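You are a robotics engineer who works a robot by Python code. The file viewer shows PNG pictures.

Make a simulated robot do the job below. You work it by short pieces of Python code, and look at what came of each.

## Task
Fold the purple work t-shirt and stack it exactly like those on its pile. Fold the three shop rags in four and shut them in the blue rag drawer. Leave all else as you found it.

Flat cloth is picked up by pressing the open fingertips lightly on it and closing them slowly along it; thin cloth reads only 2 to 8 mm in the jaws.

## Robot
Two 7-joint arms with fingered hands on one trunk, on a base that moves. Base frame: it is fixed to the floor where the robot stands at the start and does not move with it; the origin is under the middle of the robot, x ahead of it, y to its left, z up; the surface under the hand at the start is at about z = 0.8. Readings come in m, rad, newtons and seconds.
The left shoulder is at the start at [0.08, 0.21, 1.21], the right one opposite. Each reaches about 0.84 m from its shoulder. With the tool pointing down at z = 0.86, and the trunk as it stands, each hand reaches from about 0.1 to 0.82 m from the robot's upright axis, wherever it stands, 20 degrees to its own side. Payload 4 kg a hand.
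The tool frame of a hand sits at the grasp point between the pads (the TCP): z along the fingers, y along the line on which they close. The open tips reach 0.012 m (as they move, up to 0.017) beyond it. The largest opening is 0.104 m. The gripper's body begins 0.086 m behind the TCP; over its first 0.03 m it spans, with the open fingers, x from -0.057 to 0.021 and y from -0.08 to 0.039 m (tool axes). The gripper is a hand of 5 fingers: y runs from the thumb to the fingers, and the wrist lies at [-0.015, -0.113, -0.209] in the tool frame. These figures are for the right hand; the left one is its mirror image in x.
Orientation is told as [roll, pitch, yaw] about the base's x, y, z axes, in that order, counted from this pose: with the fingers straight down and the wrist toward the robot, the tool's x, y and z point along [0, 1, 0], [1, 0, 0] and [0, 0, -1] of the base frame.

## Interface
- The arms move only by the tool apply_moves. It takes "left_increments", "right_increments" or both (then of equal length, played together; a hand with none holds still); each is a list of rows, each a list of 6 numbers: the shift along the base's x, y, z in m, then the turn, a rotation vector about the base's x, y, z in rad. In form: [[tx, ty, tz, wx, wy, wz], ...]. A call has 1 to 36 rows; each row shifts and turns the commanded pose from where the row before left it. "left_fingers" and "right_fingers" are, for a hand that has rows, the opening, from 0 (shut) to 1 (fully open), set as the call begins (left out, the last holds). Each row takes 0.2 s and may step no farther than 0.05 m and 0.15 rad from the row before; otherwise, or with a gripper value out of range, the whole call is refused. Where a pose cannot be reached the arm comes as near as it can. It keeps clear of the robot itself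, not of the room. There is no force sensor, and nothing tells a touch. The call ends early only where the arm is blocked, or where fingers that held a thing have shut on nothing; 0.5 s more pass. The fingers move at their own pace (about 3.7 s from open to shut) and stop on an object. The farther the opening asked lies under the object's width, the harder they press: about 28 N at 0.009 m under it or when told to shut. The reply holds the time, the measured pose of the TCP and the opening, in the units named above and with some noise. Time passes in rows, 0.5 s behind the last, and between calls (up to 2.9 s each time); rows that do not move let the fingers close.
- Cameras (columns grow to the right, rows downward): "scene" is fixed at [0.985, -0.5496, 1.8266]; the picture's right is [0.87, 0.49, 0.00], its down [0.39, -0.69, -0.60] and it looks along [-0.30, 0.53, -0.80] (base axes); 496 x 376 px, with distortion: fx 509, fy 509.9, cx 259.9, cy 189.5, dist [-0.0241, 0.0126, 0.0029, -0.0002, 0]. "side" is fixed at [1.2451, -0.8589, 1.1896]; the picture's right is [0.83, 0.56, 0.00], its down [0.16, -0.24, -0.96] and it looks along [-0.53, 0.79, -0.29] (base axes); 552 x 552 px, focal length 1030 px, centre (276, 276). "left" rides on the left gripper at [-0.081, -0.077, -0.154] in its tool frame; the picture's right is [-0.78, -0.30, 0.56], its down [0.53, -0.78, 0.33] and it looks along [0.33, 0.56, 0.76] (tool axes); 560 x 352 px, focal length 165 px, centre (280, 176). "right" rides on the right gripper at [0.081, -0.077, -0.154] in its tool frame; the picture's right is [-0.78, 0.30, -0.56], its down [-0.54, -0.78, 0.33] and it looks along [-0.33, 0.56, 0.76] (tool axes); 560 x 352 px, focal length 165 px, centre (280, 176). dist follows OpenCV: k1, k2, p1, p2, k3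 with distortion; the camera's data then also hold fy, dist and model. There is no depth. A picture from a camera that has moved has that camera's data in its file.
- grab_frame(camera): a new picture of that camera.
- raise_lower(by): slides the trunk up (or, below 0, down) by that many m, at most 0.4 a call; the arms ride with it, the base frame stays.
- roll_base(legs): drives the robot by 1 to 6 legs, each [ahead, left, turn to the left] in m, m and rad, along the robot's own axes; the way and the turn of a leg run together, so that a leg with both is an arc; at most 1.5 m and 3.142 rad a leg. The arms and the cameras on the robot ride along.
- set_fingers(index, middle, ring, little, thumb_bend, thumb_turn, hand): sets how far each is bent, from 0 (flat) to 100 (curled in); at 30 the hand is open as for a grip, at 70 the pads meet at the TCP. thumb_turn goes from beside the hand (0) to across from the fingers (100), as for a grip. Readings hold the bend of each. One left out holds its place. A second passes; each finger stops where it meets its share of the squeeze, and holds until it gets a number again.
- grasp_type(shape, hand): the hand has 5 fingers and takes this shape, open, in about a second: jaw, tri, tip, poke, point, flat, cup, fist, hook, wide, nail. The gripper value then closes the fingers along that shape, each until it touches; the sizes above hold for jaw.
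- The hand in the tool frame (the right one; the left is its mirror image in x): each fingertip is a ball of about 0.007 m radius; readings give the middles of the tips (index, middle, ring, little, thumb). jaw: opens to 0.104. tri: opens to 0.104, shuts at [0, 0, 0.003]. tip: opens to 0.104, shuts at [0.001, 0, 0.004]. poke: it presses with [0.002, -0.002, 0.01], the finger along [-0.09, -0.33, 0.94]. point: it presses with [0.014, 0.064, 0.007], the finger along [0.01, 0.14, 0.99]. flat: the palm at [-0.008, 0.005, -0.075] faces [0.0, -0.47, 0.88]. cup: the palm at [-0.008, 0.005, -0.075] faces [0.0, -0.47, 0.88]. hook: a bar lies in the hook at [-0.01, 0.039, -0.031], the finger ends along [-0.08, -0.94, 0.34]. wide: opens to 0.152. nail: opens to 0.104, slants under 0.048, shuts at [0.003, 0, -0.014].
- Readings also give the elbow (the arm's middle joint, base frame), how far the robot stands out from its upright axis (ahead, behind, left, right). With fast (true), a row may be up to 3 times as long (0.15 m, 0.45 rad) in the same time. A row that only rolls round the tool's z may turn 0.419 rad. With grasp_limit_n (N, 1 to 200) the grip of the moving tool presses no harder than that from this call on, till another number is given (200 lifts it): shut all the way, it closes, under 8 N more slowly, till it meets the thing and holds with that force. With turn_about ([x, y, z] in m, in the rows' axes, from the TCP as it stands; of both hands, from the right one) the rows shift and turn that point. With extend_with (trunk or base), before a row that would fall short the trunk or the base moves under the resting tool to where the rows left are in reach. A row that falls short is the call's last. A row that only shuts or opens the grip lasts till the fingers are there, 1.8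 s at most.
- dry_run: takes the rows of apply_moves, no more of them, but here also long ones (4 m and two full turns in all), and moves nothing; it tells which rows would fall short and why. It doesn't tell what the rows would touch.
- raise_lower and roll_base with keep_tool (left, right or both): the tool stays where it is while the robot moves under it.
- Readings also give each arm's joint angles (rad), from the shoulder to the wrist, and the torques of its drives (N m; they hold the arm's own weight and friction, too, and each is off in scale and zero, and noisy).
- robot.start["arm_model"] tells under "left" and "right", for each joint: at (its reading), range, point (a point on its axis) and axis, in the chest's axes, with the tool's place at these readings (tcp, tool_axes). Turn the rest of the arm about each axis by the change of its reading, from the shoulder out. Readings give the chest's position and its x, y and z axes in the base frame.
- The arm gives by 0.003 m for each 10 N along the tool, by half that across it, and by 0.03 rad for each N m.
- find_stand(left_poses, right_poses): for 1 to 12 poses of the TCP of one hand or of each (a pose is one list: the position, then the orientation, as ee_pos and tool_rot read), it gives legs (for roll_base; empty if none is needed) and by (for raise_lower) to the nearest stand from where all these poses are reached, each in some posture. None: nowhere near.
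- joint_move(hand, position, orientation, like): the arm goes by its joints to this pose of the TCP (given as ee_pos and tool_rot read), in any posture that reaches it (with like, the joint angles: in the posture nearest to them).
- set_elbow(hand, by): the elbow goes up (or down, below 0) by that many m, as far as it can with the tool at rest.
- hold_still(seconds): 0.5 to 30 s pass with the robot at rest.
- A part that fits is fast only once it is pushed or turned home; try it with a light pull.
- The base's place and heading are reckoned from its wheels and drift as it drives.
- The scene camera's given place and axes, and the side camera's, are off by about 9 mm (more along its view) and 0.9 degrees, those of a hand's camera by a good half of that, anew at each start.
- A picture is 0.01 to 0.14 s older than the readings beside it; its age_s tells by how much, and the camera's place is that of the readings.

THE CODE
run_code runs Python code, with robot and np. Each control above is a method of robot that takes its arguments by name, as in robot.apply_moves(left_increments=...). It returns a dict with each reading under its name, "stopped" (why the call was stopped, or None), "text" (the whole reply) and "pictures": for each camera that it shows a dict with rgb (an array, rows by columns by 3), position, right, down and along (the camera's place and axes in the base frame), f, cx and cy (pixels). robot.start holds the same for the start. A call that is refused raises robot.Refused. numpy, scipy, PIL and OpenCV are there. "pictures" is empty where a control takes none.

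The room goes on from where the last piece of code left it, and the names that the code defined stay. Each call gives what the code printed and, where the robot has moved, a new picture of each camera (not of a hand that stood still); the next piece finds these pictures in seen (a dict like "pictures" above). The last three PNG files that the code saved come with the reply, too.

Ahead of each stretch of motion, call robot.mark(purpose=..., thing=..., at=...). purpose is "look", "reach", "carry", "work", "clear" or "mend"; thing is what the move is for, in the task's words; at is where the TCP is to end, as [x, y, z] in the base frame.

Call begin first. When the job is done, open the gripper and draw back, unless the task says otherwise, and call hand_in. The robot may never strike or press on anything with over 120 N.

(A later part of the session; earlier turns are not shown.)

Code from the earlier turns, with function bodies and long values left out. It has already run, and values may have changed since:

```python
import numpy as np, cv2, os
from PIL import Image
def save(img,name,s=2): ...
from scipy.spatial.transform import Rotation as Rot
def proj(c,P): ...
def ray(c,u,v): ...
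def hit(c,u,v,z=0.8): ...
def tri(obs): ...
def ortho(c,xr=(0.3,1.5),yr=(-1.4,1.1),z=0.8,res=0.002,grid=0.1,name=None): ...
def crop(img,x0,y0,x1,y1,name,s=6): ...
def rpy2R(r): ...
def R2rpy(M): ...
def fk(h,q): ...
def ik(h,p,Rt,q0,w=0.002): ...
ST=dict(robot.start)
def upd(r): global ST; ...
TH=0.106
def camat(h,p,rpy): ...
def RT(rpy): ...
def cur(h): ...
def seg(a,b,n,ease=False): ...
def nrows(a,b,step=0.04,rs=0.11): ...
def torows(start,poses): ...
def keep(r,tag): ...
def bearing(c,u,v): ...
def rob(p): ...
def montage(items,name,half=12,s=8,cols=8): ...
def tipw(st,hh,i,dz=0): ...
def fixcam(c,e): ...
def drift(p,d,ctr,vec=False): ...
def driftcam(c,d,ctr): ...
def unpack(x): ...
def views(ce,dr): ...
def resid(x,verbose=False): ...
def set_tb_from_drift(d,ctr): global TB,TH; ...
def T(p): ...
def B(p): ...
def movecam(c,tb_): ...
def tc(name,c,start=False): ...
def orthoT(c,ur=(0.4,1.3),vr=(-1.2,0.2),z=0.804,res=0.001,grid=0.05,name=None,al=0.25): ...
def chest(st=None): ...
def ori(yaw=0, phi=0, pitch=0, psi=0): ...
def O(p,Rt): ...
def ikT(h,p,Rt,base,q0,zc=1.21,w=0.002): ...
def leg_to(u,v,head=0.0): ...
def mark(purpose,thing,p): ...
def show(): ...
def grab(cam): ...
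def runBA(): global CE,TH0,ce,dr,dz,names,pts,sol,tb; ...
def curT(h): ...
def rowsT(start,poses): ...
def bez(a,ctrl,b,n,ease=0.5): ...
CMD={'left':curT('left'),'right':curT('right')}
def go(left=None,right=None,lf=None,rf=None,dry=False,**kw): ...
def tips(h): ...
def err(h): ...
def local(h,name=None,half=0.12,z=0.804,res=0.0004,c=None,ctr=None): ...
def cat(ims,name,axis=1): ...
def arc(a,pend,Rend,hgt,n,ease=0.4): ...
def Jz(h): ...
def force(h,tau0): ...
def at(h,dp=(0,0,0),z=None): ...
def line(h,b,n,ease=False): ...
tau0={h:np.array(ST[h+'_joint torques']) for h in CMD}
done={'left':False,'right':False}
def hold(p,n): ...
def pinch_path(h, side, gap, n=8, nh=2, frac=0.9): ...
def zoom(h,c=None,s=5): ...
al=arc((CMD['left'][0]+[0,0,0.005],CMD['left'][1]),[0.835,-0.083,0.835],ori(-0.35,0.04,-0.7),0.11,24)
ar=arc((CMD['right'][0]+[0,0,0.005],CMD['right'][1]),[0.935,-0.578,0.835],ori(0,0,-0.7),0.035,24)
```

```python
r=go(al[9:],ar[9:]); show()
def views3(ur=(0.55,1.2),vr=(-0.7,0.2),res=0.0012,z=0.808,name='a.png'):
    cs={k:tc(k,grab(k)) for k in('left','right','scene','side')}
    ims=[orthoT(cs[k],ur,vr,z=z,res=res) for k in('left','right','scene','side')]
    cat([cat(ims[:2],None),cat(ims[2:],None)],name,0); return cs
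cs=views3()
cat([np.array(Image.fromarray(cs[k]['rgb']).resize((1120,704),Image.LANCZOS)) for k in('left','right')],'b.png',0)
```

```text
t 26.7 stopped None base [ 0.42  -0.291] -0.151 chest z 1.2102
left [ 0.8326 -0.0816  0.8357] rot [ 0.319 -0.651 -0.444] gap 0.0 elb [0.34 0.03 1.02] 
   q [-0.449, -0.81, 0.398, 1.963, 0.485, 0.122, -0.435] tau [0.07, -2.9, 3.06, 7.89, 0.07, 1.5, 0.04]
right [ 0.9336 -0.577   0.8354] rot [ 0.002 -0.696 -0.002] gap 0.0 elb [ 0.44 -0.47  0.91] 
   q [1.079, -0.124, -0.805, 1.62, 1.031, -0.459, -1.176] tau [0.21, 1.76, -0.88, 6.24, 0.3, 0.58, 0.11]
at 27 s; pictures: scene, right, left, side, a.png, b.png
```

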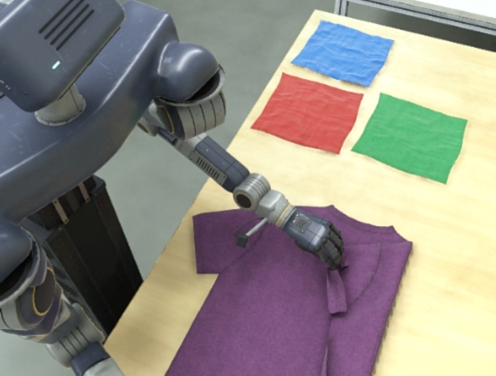

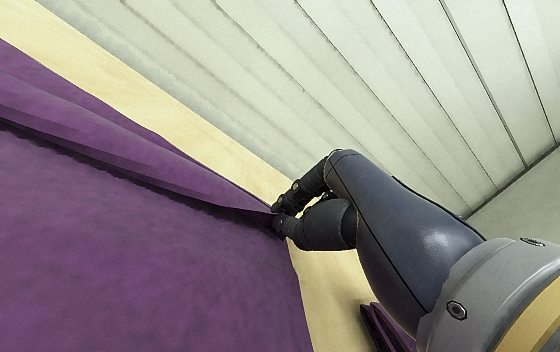

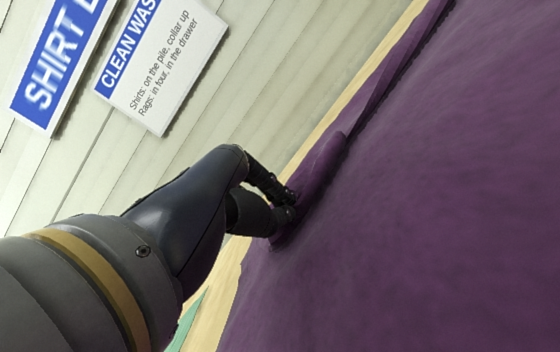

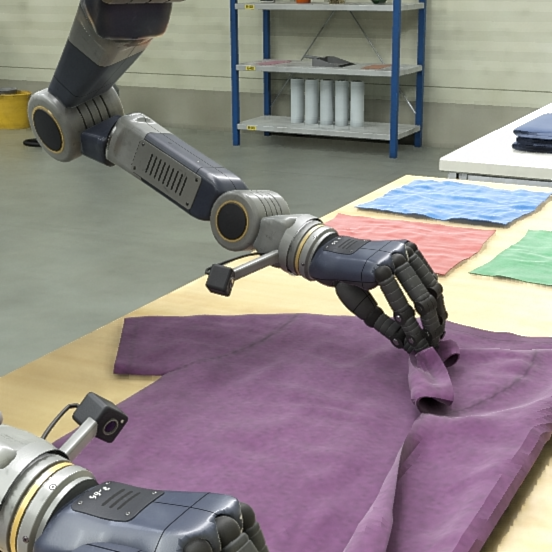

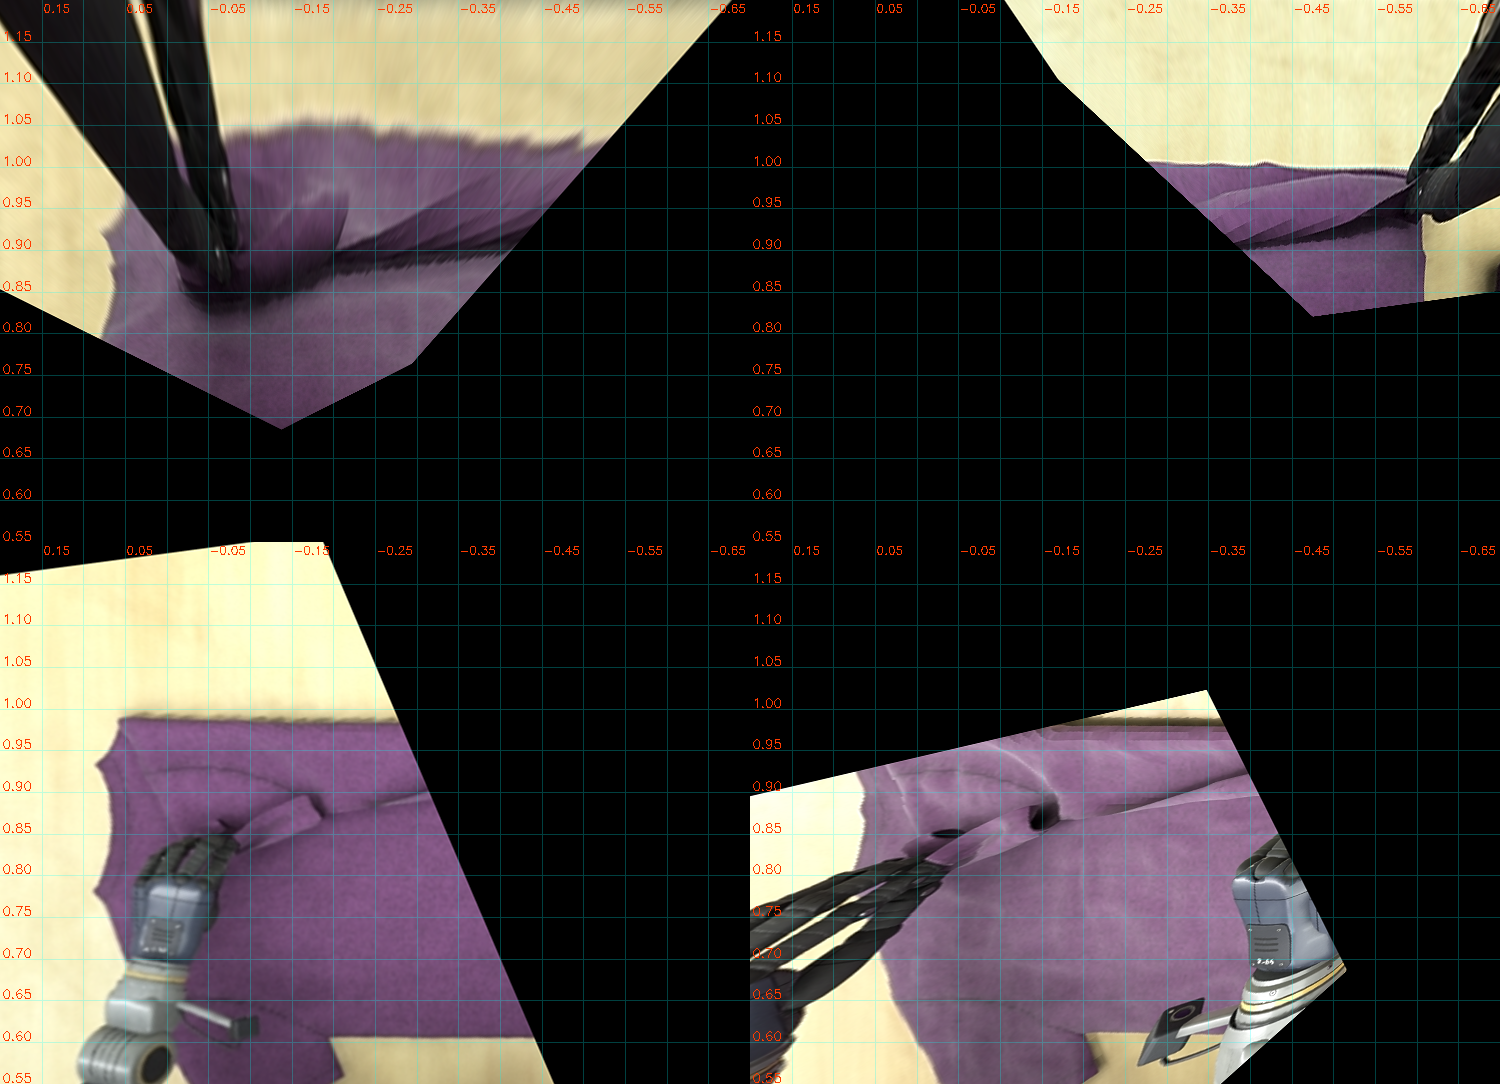

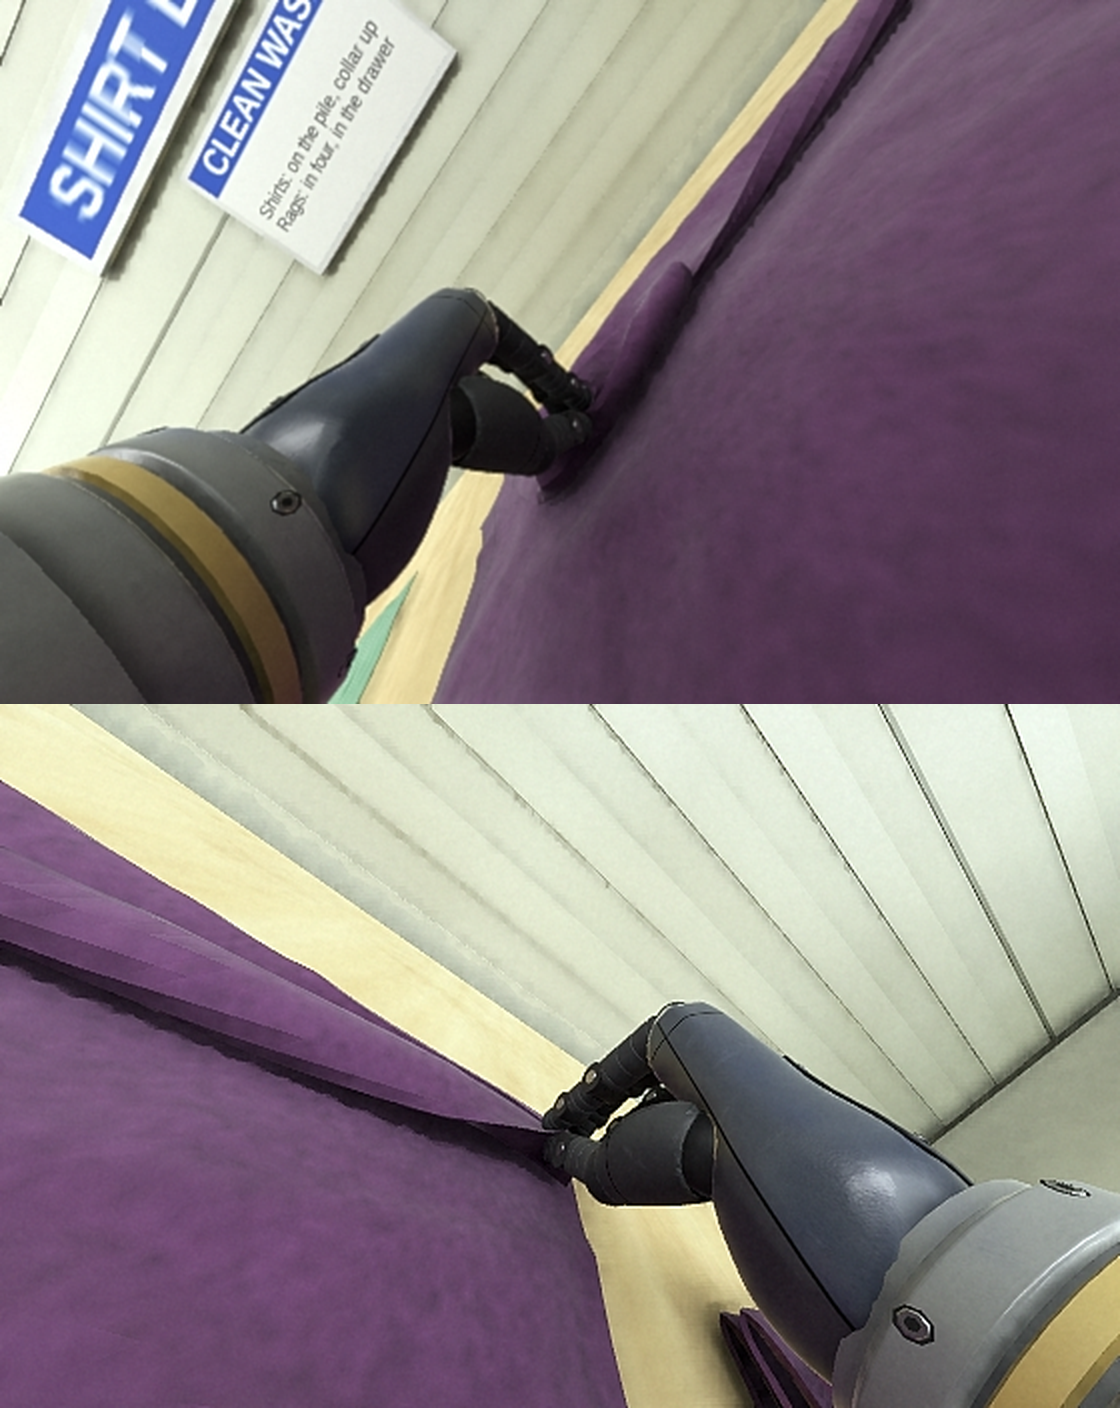

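```python
def relpath(h,b,ctrl,n,nh=4):
    return hold(CMD[h],nh)+bez(CMD[h],ctrl,b,n)
bl=(np.array([0.76,0.0,0.93]),ori(-0.2,0,-0.1)); br=(np.array([0.86,-0.58,0.93]),ori(0,0,-0.1))
pl=relpath('left',bl,[[0.79,-0.083,0.85]],10); pr=relpath('right',br,[[0.89,-0.578,0.85]],10)
go(pl,pr,dry=True)
mark('clear','purple work t-shirt',bl[0])
r=go(pl,pr,0.35,0.35); show(); cs=views3()
def big(cs,name='b.png'): cat([np.array(Image.fromarray(cs[k]['rgb']).resize((1120,704),Image.LANCZOS)) for k in('left','right')],name,0)
big(cs)
```

```text
every row is in reach
left fingertips at the last pose, as now bent (base frame): [[0.753, 0.077, 0.926], [0.753, 0.092, 0.926], [0.751, 0.112, 0.93], [0.753, 0.127, 0.944], [0.74, 0.085, 0.927]]
right fingertips at the last pose, as now bent (base frame): [[0.909, -0.476, 0.927], [0.91, -0.492, 0.926], [0.909, -0.509, 0.93], [0.911, -0.525, 0.943], [0.898, -0.484, 0.927]]
t 30.8 stopped None base [ 0.42  -0.291] -0.151 chest z 1.2106
left [0.7581 0.0016 0.9307] rot [ 0.021 -0.096 -0.206] gap 0.0367 elb [0.35 0.05 1.02] 
   q [-0.607, -0.874, 1.278, 2.382, 1.026, -1.157, -0.23] tau [0.26, -3.63, 3.38, 4.33, 0.16, 1.24, 0.06]
right [ 0.8595 -0.5788  0.9307] rot [-0.004 -0.103 -0.002] gap 0.0378 elb [ 0.5  -0.62  0.93] 
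   q [1.0, 0.405, -0.981, 2.037, 0.379, -1.477, 0.049] tau [0.27, 3.64, 1.86, 4.0, -0.04, 1.09, 0.05]
at 31 s; pictures: scene, right, left, side, a.png, b.png
```

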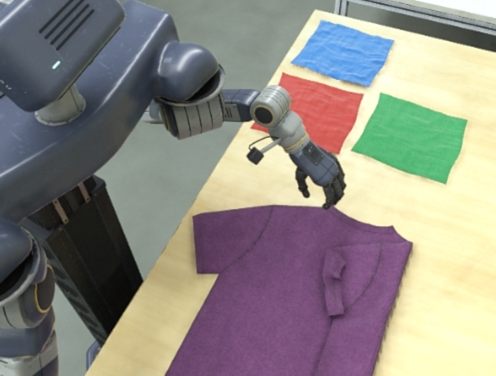

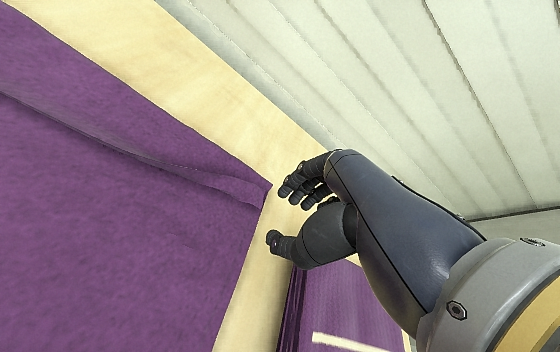

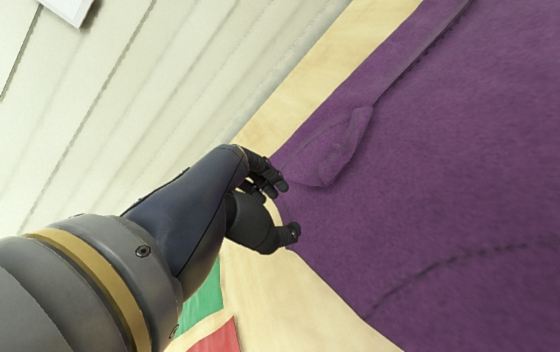

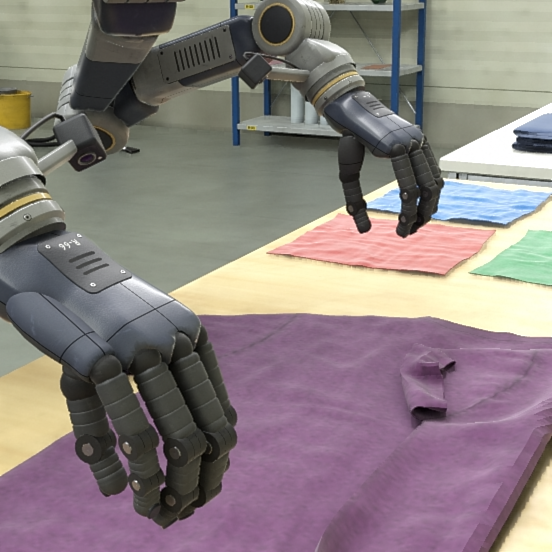

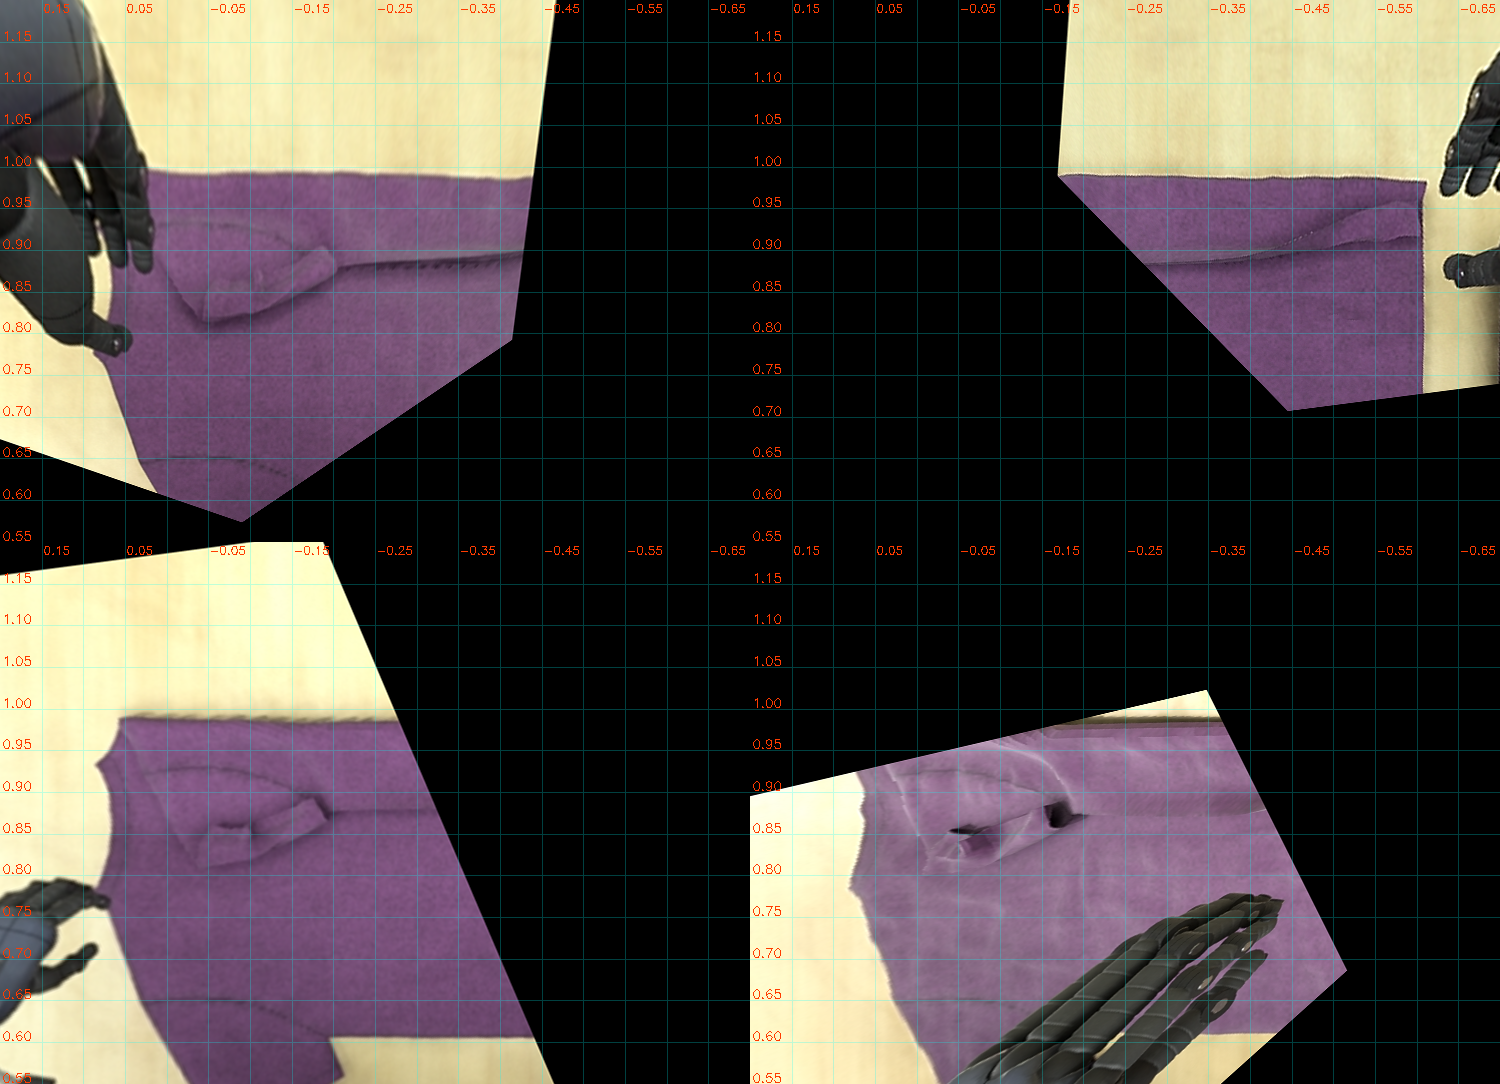

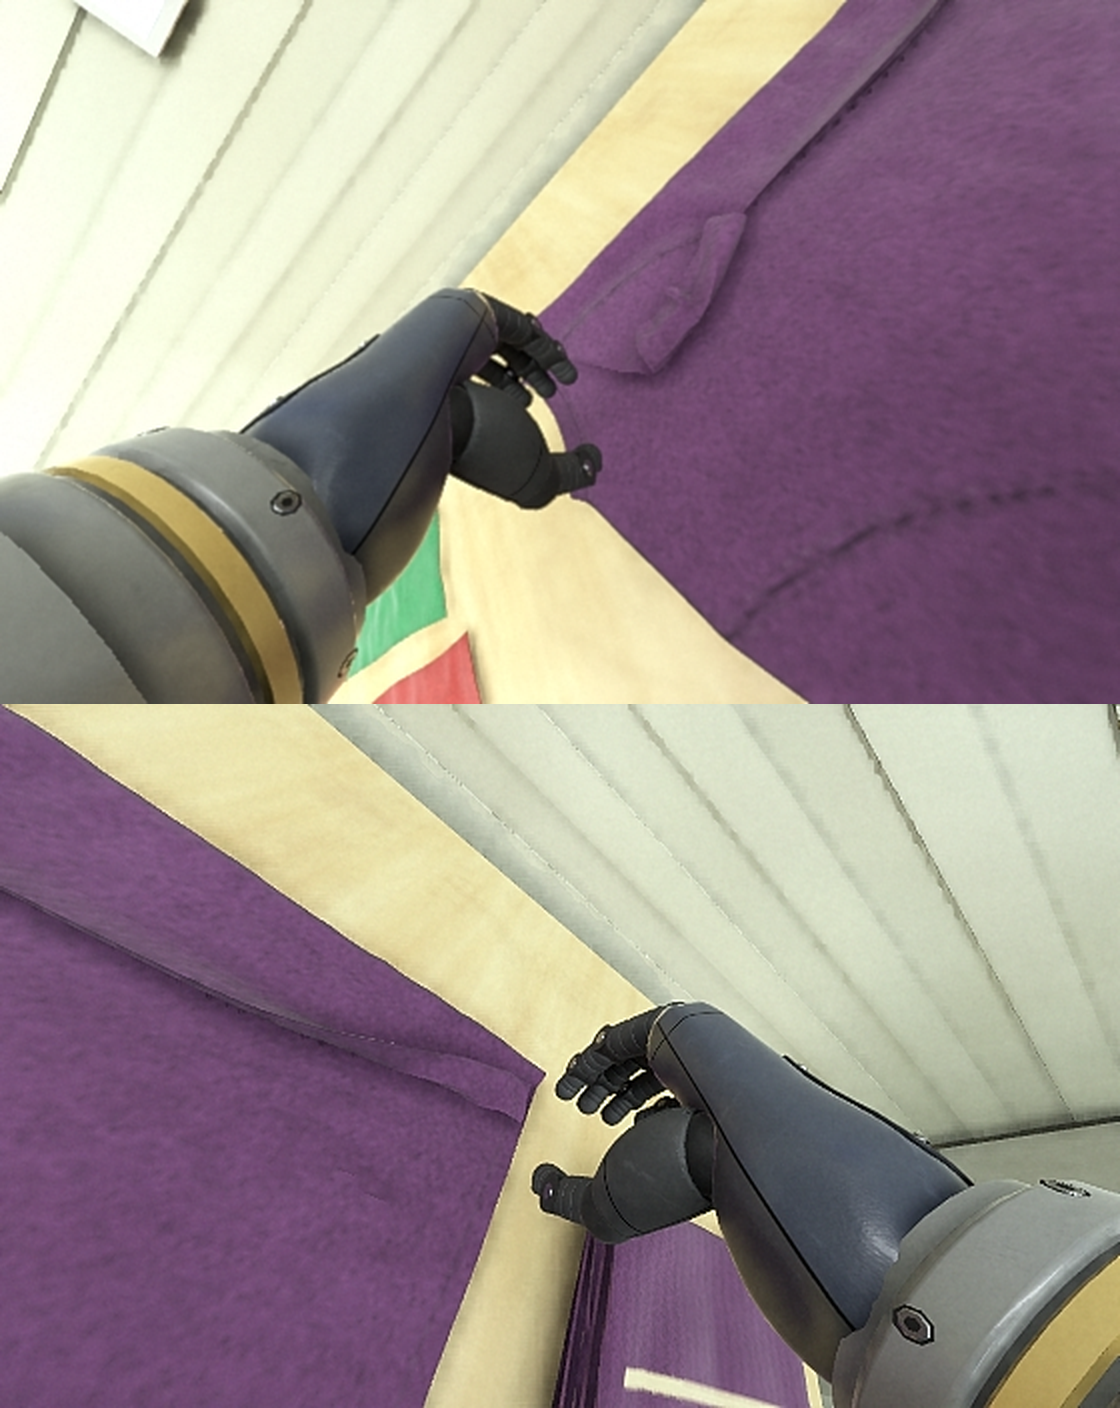

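```python
def cropg(c,x0,y0,x1,y1,s=8,step=10):
    im=np.array(Image.fromarray(np.asarray(c['rgb'])[y0:y1,x0:x1].astype(np.uint8)).resize(((x1-x0)*s,(y1-y0)*s),Image.LANCZOS))
    im=np.clip(255*(im/255.)**0.7,0,255).astype(np.uint8)
    for x in range((x0//step+1)*step,x1,step): cv2.line(im,((x-x0)*s,0),((x-x0)*s,8),(255,0,0),1); cv2.putText(im,str(x),((x-x0)*s-12,20),0,0.4,(255,0,0),1)
    for y in range((y0//step+1)*step,y1,step): cv2.line(im,(0,(y-y0)*s),(8,(y-y0)*s),(255,0,0),1); cv2.putText(im,str(y),(10,(y-y0)*s+4),0,0.4,(255,0,0),1)
    return im
cat([cropg(cs['right'],170,140,290,230,7),cropg(cs['side'],390,330,490,440,6)],'a.png')
cat([cropg(cs['scene'],310,230,380,330,8),cropg(cs['left'],290,90,390,200,7)],'b.png')
def hitp(c,u,v,ax,val):
    d=ray(c,u,v); return c['position']+d*(val-c['position'][ax])/d[ax]
for p in [(272.5,185),(266,190),(262,208),(258,220)]: print(p,hitp(cs['right'],*p,1,-0.608).round(3),hit(cs['right'],*p,0.808).round(3))
```

```text
(272.5, 185) [ 0.977 -0.608  0.813] [ 0.981 -0.61   0.808]
(266, 190) [ 0.974 -0.608  0.789] [ 0.961 -0.6    0.808]
(262, 208) [ 0.925 -0.608  0.802] [ 0.921 -0.605  0.808]
(258, 220) [ 0.899 -0.608  0.803] [ 0.896 -0.606  0.808]
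at 31 s; pictures: a.png, b.png
```

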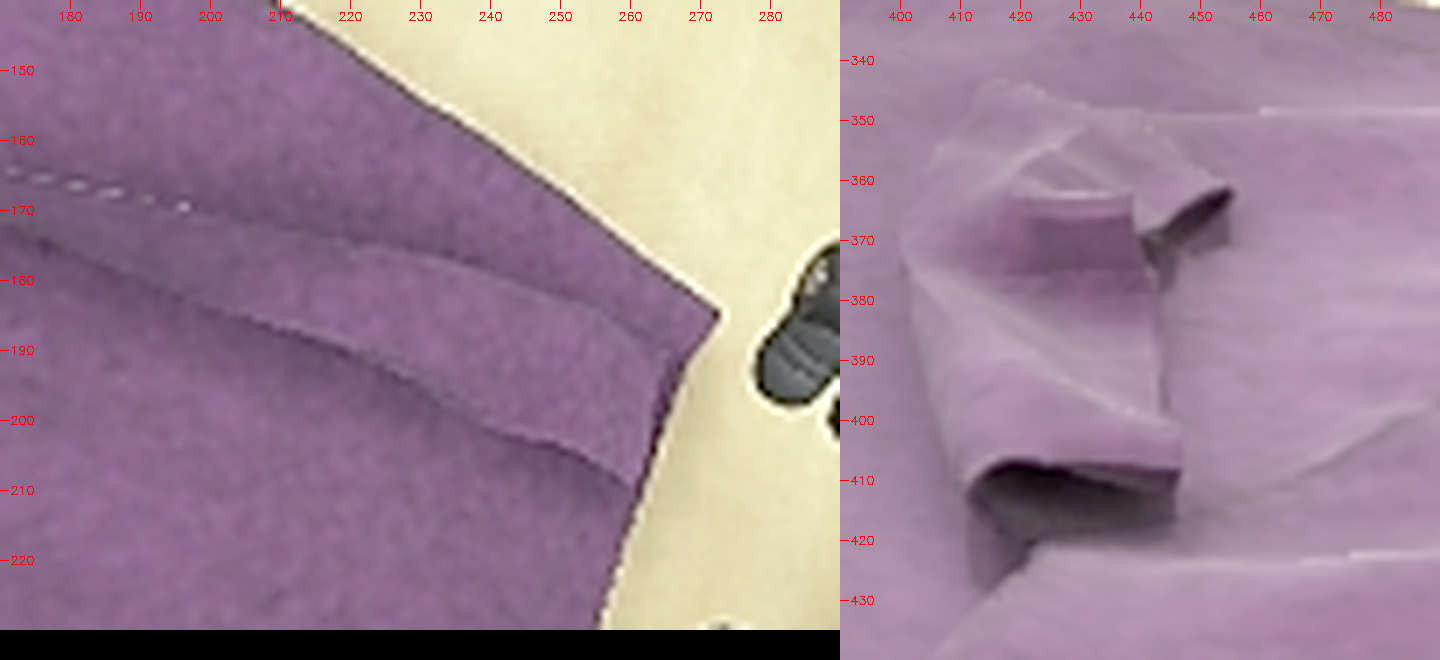

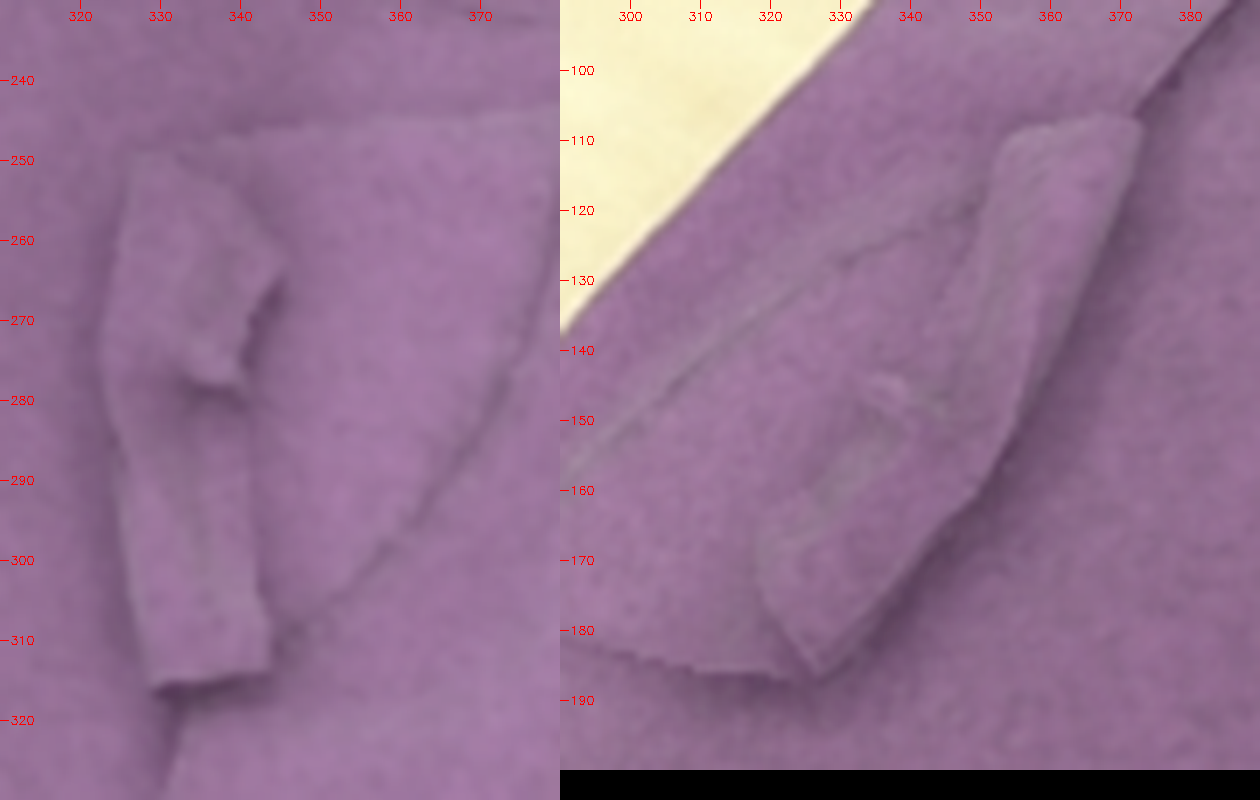

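```python
for nm,obs in {'tip':[('scene',345.5,262.5),('side',455.5,361.5),('left',319,166)],'lo':[('scene',344,313.5),('side',447,408.5),('left',355,108.5)],'ridge lo':[('scene',329,316.5),('side',411.5,411),('left',372.5,107)],'ridge hi':[('scene',326.5,248.5),('side',414,345),('left',326.5,186.5)],'bump':[('scene',340,277.5),('side',438.5,362.5),('left',333.5,145)],'armpit':[('scene',332,322),('side',422,422.5)]}.items():
    p,e=tri([(cs[k],u,v) for k,u,v in obs]); print(nm,p.round(3),e)
```

```text
tip [ 0.86  -0.058  0.814] [array([-0.1, -0.2]), array([-1.2,  1.2]), array([-0.7, -0.4])]
lo [ 0.894 -0.182  0.822] [array([-0.4,  0.2]), array([ 0.5, -0.2]), array([-0.3,  0.1])]
ridge lo [ 0.867 -0.198  0.82 ] [array([ 0. , -0.3]), array([0.3, 0.4]), array([ 0.2, -0.2])]
ridge hi [ 0.81  -0.043  0.819] [array([ 0.6, -0. ]), array([-1.7,  0.3]), array([-0.2, -0.1])]
bump [ 0.86  -0.105  0.829] [array([-0.3, -1.1]), array([0.6, 2. ]), array([ 0.3, -0.9])]
armpit [ 0.878 -0.205  0.815] [array([ 0.6, -0. ]), array([-1.4,  0.1])]
at 31 s; pictures: none, as the robot has not moved
```

```python
QL=ori(0.2); QR=ori(0)
pl=bez(CMD['left'],[[0.90,-0.09,0.92]],(np.array([0.905,-0.112,0.8215]),QL),11); pr=bez(CMD['right'],[[0.97,-0.575,0.92]],(np.array([0.972,-0.572,0.8205]),QR),11)
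pl+=seg(pl[-1],(np.array([0.775,-0.155,0.8205]),QL),10); pr+=seg(pr[-1],(np.array([0.868,-0.572,0.8195]),QR),10)
pl+=bez(pl[-1],[[0.75,-0.15,0.85]],(np.array([0.745,-0.03,0.92]),ori(0)),7); pr+=bez(pr[-1],[[0.85,-0.572,0.84]],(np.array([0.83,-0.58,0.92]),QR),7)
t=go(pl,pr,dry=True)
if t.startswith('every'):
    mark('work','purple work t-shirt',[0.775,-0.155,0.8205])
    r=go(pl,pr,0.0,0.0); show(); cs=views3(); big(cs)
```

```text
every row is in reach
left fingertips at the last pose, as now bent (base frame): [[0.761, 0.05, 0.916], [0.76, 0.067, 0.916], [0.759, 0.083, 0.92], [0.76, 0.099, 0.932], [0.71, 0.051, 0.917]]
right fingertips at the last pose, as now bent (base frame): [[0.901, -0.477, 0.917], [0.903, -0.493, 0.918], [0.905, -0.51, 0.921], [0.908, -0.525, 0.933], [0.851, -0.488, 0.918]]
t 37.5 stopped None base [ 0.42  -0.291] -0.151 chest z 1.2099
left [ 0.7428 -0.0296  0.92  ] rot [ 0.002  0.    -0.002] gap 0.0 elb [0.36 0.12 1.08] 
   q [-0.827, -1.107, 1.082, 2.506, 0.637, -1.094, 0.471] tau [0.27, -4.24, 3.65, 4.5, -0.53, 1.02, -0.01]
right [ 0.8301 -0.5791  0.9206] rot [0.004 0.    0.   ] gap 0.001 elb [ 0.49 -0.61  0.93] 
   q [1.018, 0.384, -0.97, 2.066, 0.391, -1.602, 0.03] tau [0.03, 3.8, 1.78, 4.13, -0.04, 0.91, 0.09]
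at 38 s; pictures: scene, right, left, side, a.png, b.png
```

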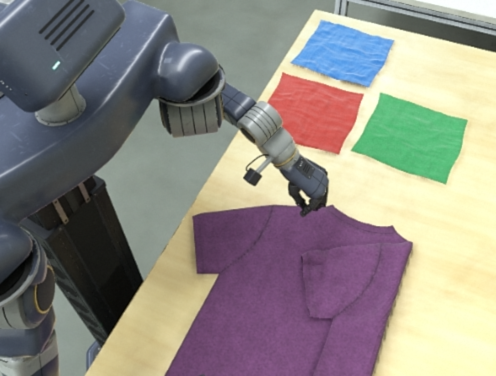

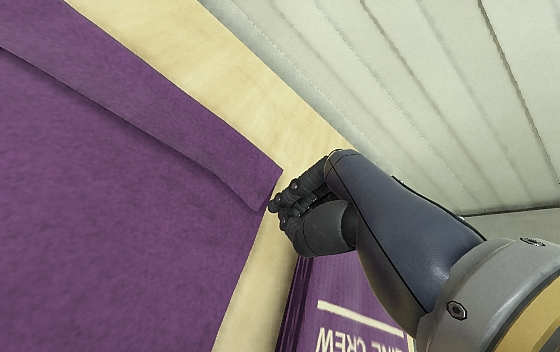

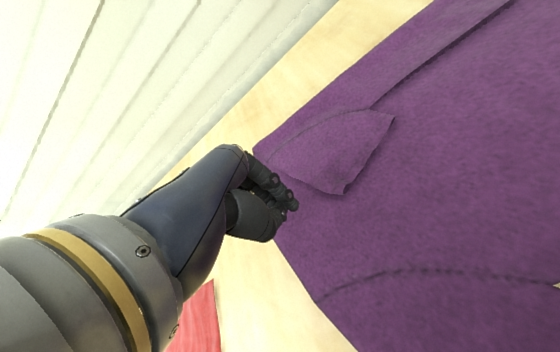

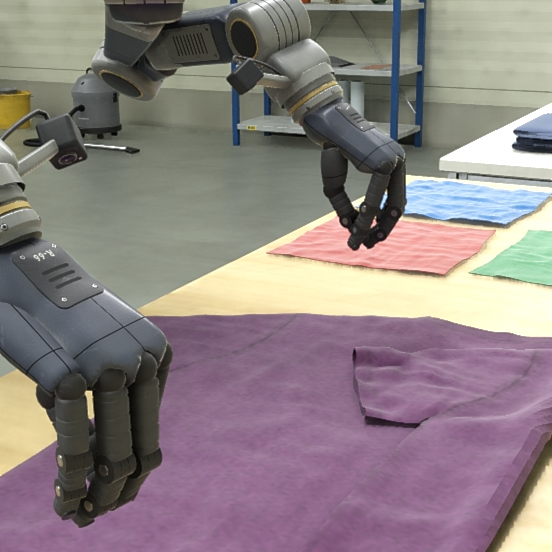

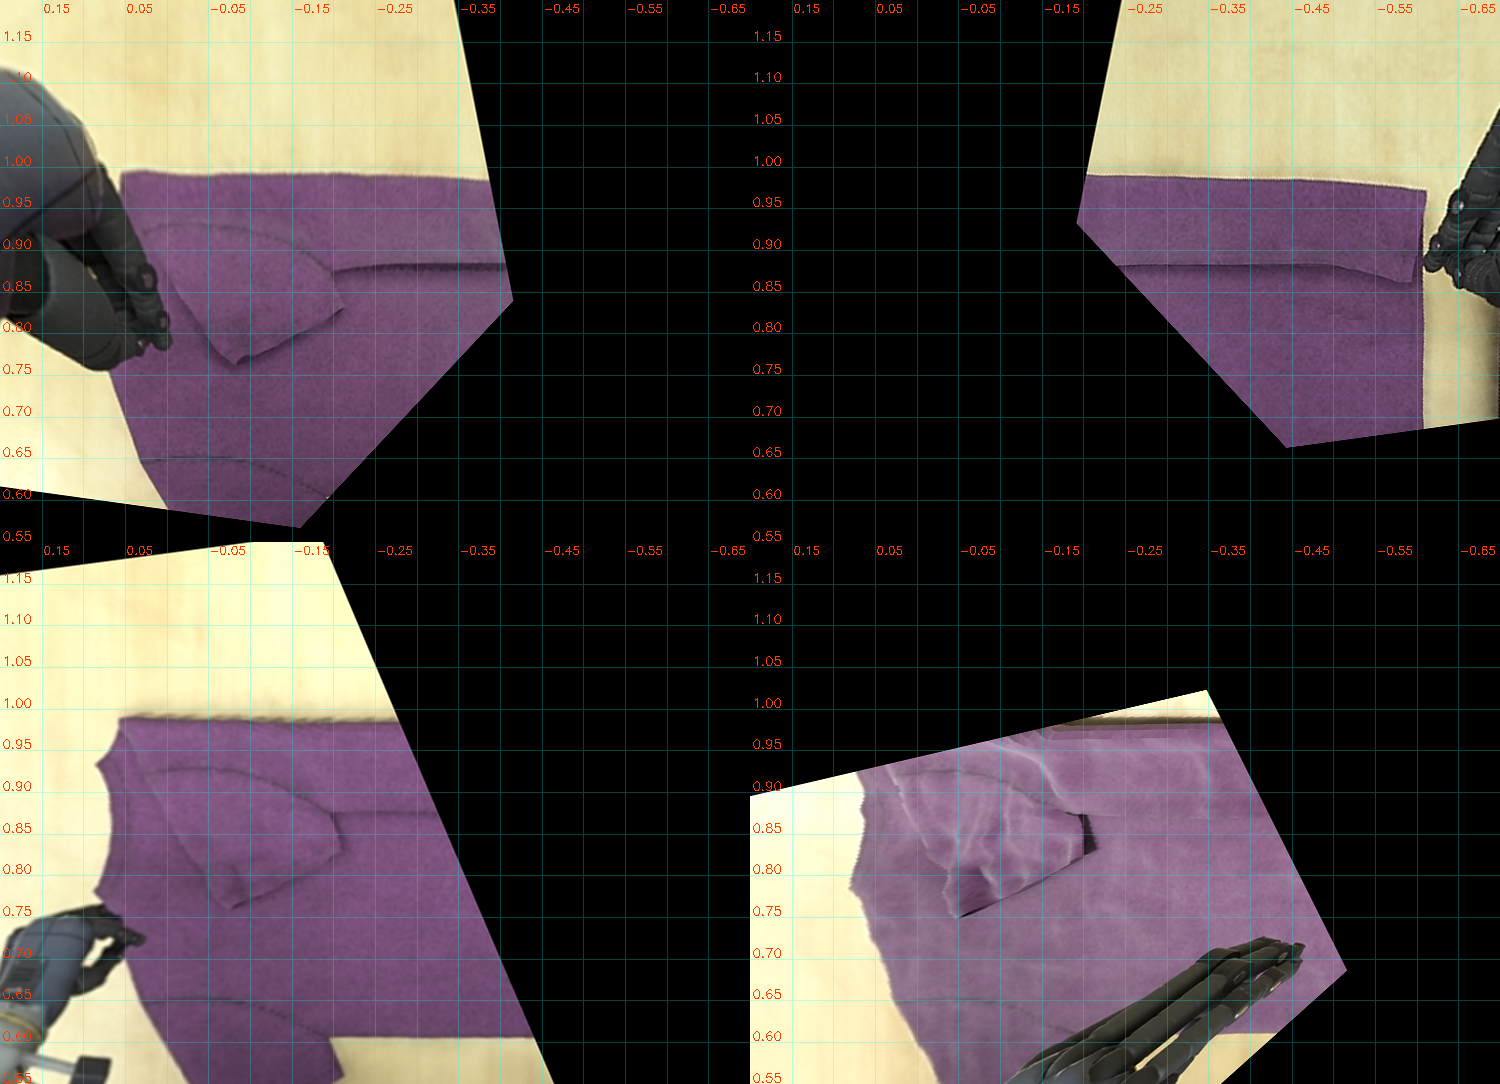

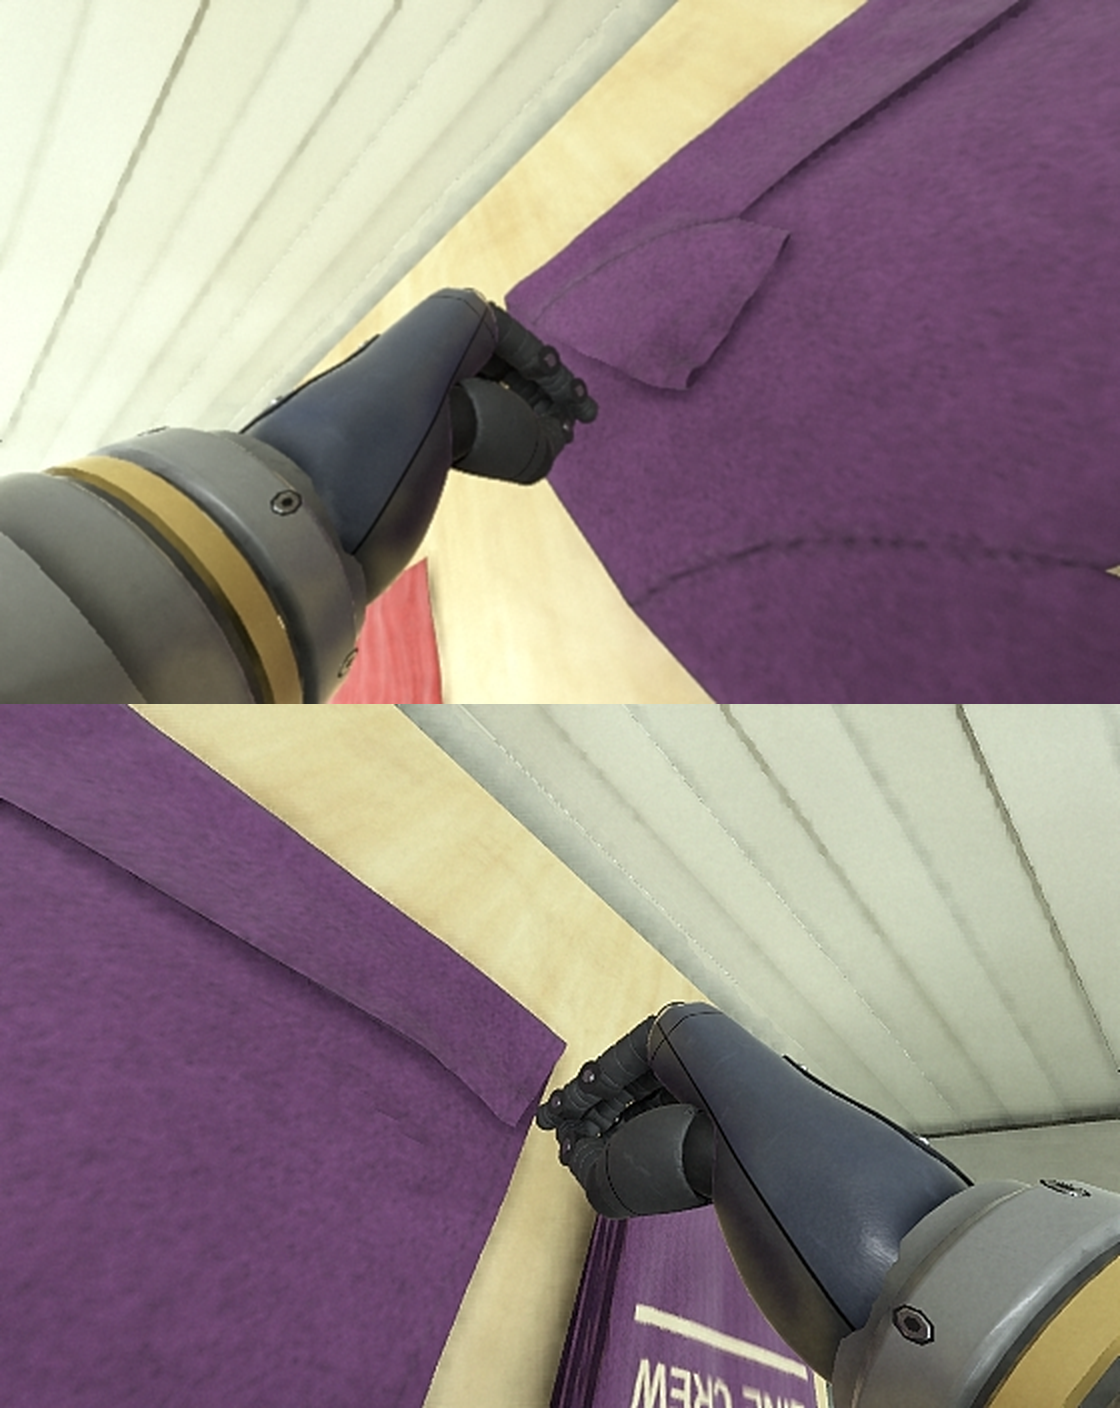

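```python
for base,zc in [((0.25,-0.33,0),1.21),((0.22,-0.33,0),1.21),((0.22,-0.36,0),1.21),((0.25,-0.36,0),1.25)]:
    print(base,zc)
    for h,seq in [('left',[((0.506,-0.076,0.845),ori(0.1)),((0.506,-0.076,0.812),ori(0.1)),((0.60,-0.076,0.93),ori(0.1,0,0.08)),((0.7,-0.076,0.97),ori(0.1,0,0.15)),((0.8,-0.076,0.93),ori(0.1,0,0.22)),((0.888,-0.076,0.835),ori(0.1,0,0.3)),((0.97,-0.13,0.83),ori(0,0,-0.2))]),('right',[((0.63,-0.58,0.812),ori(0)),((0.752,-0.58,0.83),ori(0,0,0.35))])]:
        q=np.array(ST[h+'_joint angles'])
        for p,Q in seq:
            q,e,el,wr=ikT(h,p,Q,base,q,zc); print('  ',h,p,q.round(2),round(e,4),el.round(2))
```

```text
(0.25, -0.33, 0) 1.21
   left (0.506, -0.076, 0.845) [-0.61 -1.03  0.48  2.42  0.09 -0.87  0.53] 0.0001 [0.11 0.02 1.07]
   left (0.506, -0.076, 0.812) [-0.58 -1.    0.41  2.31  0.02 -0.79  0.54] 0.0 [0.11 0.02 1.06]
   left (0.6, -0.076, 0.93) [-0.3   0.06  0.59  2.37  0.07 -1.86 -0.16] 0.0001 [ 0.33 -0.13  0.91]
   left (0.7, -0.076, 0.97) [-0.29  0.58  0.55  1.99 -0.25 -1.99 -0.33] 0.0001 [ 0.47 -0.17  0.95]
   left (0.8, -0.076, 0.93) [-0.22  0.75  0.51  1.51 -0.3  -1.74 -0.27] 0.0 [ 0.52 -0.17  0.98]
   left (0.888, -0.076, 0.835) [-0.1   0.92  0.48  0.84 -0.35 -1.34 -0.16] 0.0 [ 0.56 -0.15  1.01]
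   left (0.97, -0.13, 0.83) [-0.2   0.78  0.47  0.88 -0.15 -0.77 -0.23] 0.0 [ 0.52 -0.17  0.98]
   right (0.63, -0.58, 0.812) [ 0.99 -0.3  -0.57  2.07  0.13 -1.24 -0.49] 0.0 [ 0.26 -0.46  0.93]
   right (0.752, -0.58, 0.83) [ 0.5   0.52 -0.52  1.48  0.25 -1.63  0.05] 0.0 [ 0.44 -0.61  0.94]
(0.22, -0.33, 0) 1.21
   left (0.506, -0.076, 0.845) [-0.78 -0.92  0.6   2.38  0.14 -0.99  0.58] 0.0 [0.12 0.05 1.04]
   left (0.506, -0.076, 0.812) [-0.75 -0.91  0.52  2.28  0.06 -0.89  0.6 ] 0.0 [0.11 0.04 1.04]
   left (0.6, -0.076, 0.93) [-0.34  0.17  0.61  2.27 -0.   -1.85 -0.2 ] 0.0001 [ 0.33 -0.14  0.91]
   left (0.7, -0.076, 0.97) [-0.21  0.63  0.45  1.88 -0.23 -1.94 -0.27] 0.0 [ 0.46 -0.16  0.96]
   left (0.8, -0.076, 0.93) [-0.15  0.81  0.42  1.37 -0.27 -1.69 -0.21] 0.0 [ 0.5  -0.16  0.99]
   left (0.888, -0.076, 0.835) [-0.03  1.03  0.39  0.61 -0.33 -1.26 -0.1 ] 0.0 [ 0.55 -0.14  1.04]
   left (0.97, -0.13, 0.83) [-0.12  0.89  0.39  0.67 -0.16 -0.69 -0.18] 0.0 [ 0.52 -0.16  1.01]
   right (0.63, -0.58, 0.812) [ 1.04 -0.18 -0.7   1.99  0.12 -1.25 -0.38] 0.0 [ 0.26 -0.49  0.92]
   right (0.752, -0.58, 0.83) [ 0.5   0.63 -0.58  1.34  0.32 -1.58  0.09] 0.0 [ 0.44 -0.63  0.96]
(0.22, -0.36, 0) 1.21
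   left (0.506, -0.076, 0.845) [-0.76 -0.99  0.72  2.34  0.31 -0.91  0.47] 0.0 [0.1  0.02 1.06]
   left (0.506, -0.076, 0.812) [-0.73 -0.96  0.63  2.25  0.23 -0.82  0.48] 0.0 [0.1  0.01 1.05]
   left (0.6, -0.076, 0.93) [-1.57 -1.13  1.46  2.24  0.76 -1.35  0.76] 0.0001 [0.28 0.12 1.08]
   left (0.7, -0.076, 0.97) [-1.85 -1.13  1.76  1.95  0.91 -1.43  0.62] 0.0321 [0.36 0.11 1.08]
   left (0.8, -0.076, 0.93) [-1.85 -1.13  1.64  1.73  0.93 -1.13  0.53] 0.1015 [0.36 0.12 1.08]
   left (0.888, -0.076, 0.835) [-1.85 -0.93  1.57  1.54  0.77 -0.91  0.41] 0.1747 [0.35 0.09 1.03]
   left (0.97, -0.13, 0.83) [-1.85 -0.65  1.57  1.5   0.32 -0.45  0.43] 0.1812 [0.33 0.03 0.97]
   right (0.63, -0.58, 0.812) [ 0.96 -0.22 -0.74  2.01  0.03 -1.23 -0.29] 0.0 [ 0.25 -0.51  0.92]
   right (0.752, -0.58, 0.83) [ 0.43  0.62 -0.59  1.36  0.3  -1.59  0.16] 0.0 [ 0.44 -0.65  0.96]
(0.25, -0.36, 0) 1.25
   left (0.506, -0.076, 0.845) [-0.59 -1.04  0.52  2.26  0.2  -0.71  0.42] 0.0 [ 0.1  -0.01  1.11]
   left (0.506, -0.076, 0.812) [-0.56 -0.99  0.47  2.15  0.15 -0.63  0.42] 0.0 [ 0.11 -0.02  1.1 ]
   left (0.6, -0.076, 0.93) [-1.34 -0.95  1.25  2.28  0.57 -1.3   0.63] 0.0001 [0.26 0.09 1.08]
   left (0.7, -0.076, 0.97) [-1.85 -1.13  1.63  1.96  0.85 -1.4   0.7 ] 0.0052 [0.39 0.12 1.12]
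   left (0.8, -0.076, 0.93) [-1.85 -1.08  1.57  1.73  0.85 -1.13  0.55] 0.0765 [0.38 0.11 1.11]
   left (0.888, -0.076, 0.835) [-1.85 -0.81  1.57  1.51  0.66 -0.92  0.39] 0.1507 [0.37 0.06 1.04]
   left (0.97, -0.13, 0.83) [-1.85 -0.56  1.57  1.45  0.25 -0.44  0.42] 0.1557 [0.36 0.01 1.  ]
   right (0.63, -0.58, 0.812) [ 0.88 -0.38 -0.55  1.98  0.07 -1.06 -0.45] 0.0 [ 0.24 -0.48  0.98]
   right (0.752, -0.58, 0.83) [ 0.43  0.45 -0.52  1.42  0.2  -1.52  0.1 ] 0.0 [ 0.43 -0.63  0.97]
at 38 s; pictures: none, as the robot has not moved
```

```python
def roll(u,v,head=0.0,**kw):
    r=upd(robot.roll_base(legs=[leg_to(u,v,head)],**kw))
    for h in CMD: CMD[h]=curT(h)
    if r['stopped']: print('STOPPED',r['stopped'])
    return r
mark('reach','purple work t-shirt',[0.505,-0.02,0.92])
roll(0.225,-0.33,0.0); show()
cs=views3(ur=(0.4,1.05))
gL=(np.array([0.506,-0.078,0.812]),ori(0.1)); gR=(np.array([0.630,-0.58,0.812]),ori(0))
pl=seg(CMD['left'],gL,4); pr=seg(CMD['right'],gR,4)
pl+=arc(gL,[0.888,-0.078,0.838],ori(0.1,0,0.3),0.14,24); pr+=arc(gR,[0.752,-0.58,0.832],ori(0,0,0.35),0.04,24)
go(pl,pr,dry=True)
```

```text
t 39.7 stopped None base [ 0.227 -0.33 ] 0.005 chest z 1.2099
left [ 0.5042 -0.0222  0.9201] rot [ 0.002 -0.002  0.15 ] gap 0.0 elb [0.11 0.07 1.08] 
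   q [-0.826, -1.107, 1.08, 2.508, 0.635, -1.094, 0.471] tau [-0.35, -4.13, 3.62, 4.24, -0.46, 0.8, 0.01]
right [ 0.6742 -0.5525  0.9208] rot [0.003 0.    0.151] gap 0.0 elb [ 0.35 -0.63  0.93] 
   q [1.019, 0.384, -0.97, 2.068, 0.393, -1.604, 0.028] tau [-0.11, 4.09, 1.81, 3.94, -0.01, 0.93, 0.1]
every row is in reach
left fingertips at the last pose, as now bent (base frame): [[0.887, 0.013, 0.834], [0.885, 0.032, 0.833], [0.884, 0.048, 0.838], [0.885, 0.063, 0.85], [0.881, 0.022, 0.84]]
right fingertips at the last pose, as now bent (base frame): [[0.794, -0.484, 0.832], [0.801, -0.504, 0.829], [0.806, -0.52, 0.831], [0.812, -0.534, 0.842], [0.798, -0.495, 0.836]]
at 40 s; pictures: scene, right, left, side, a.png
```

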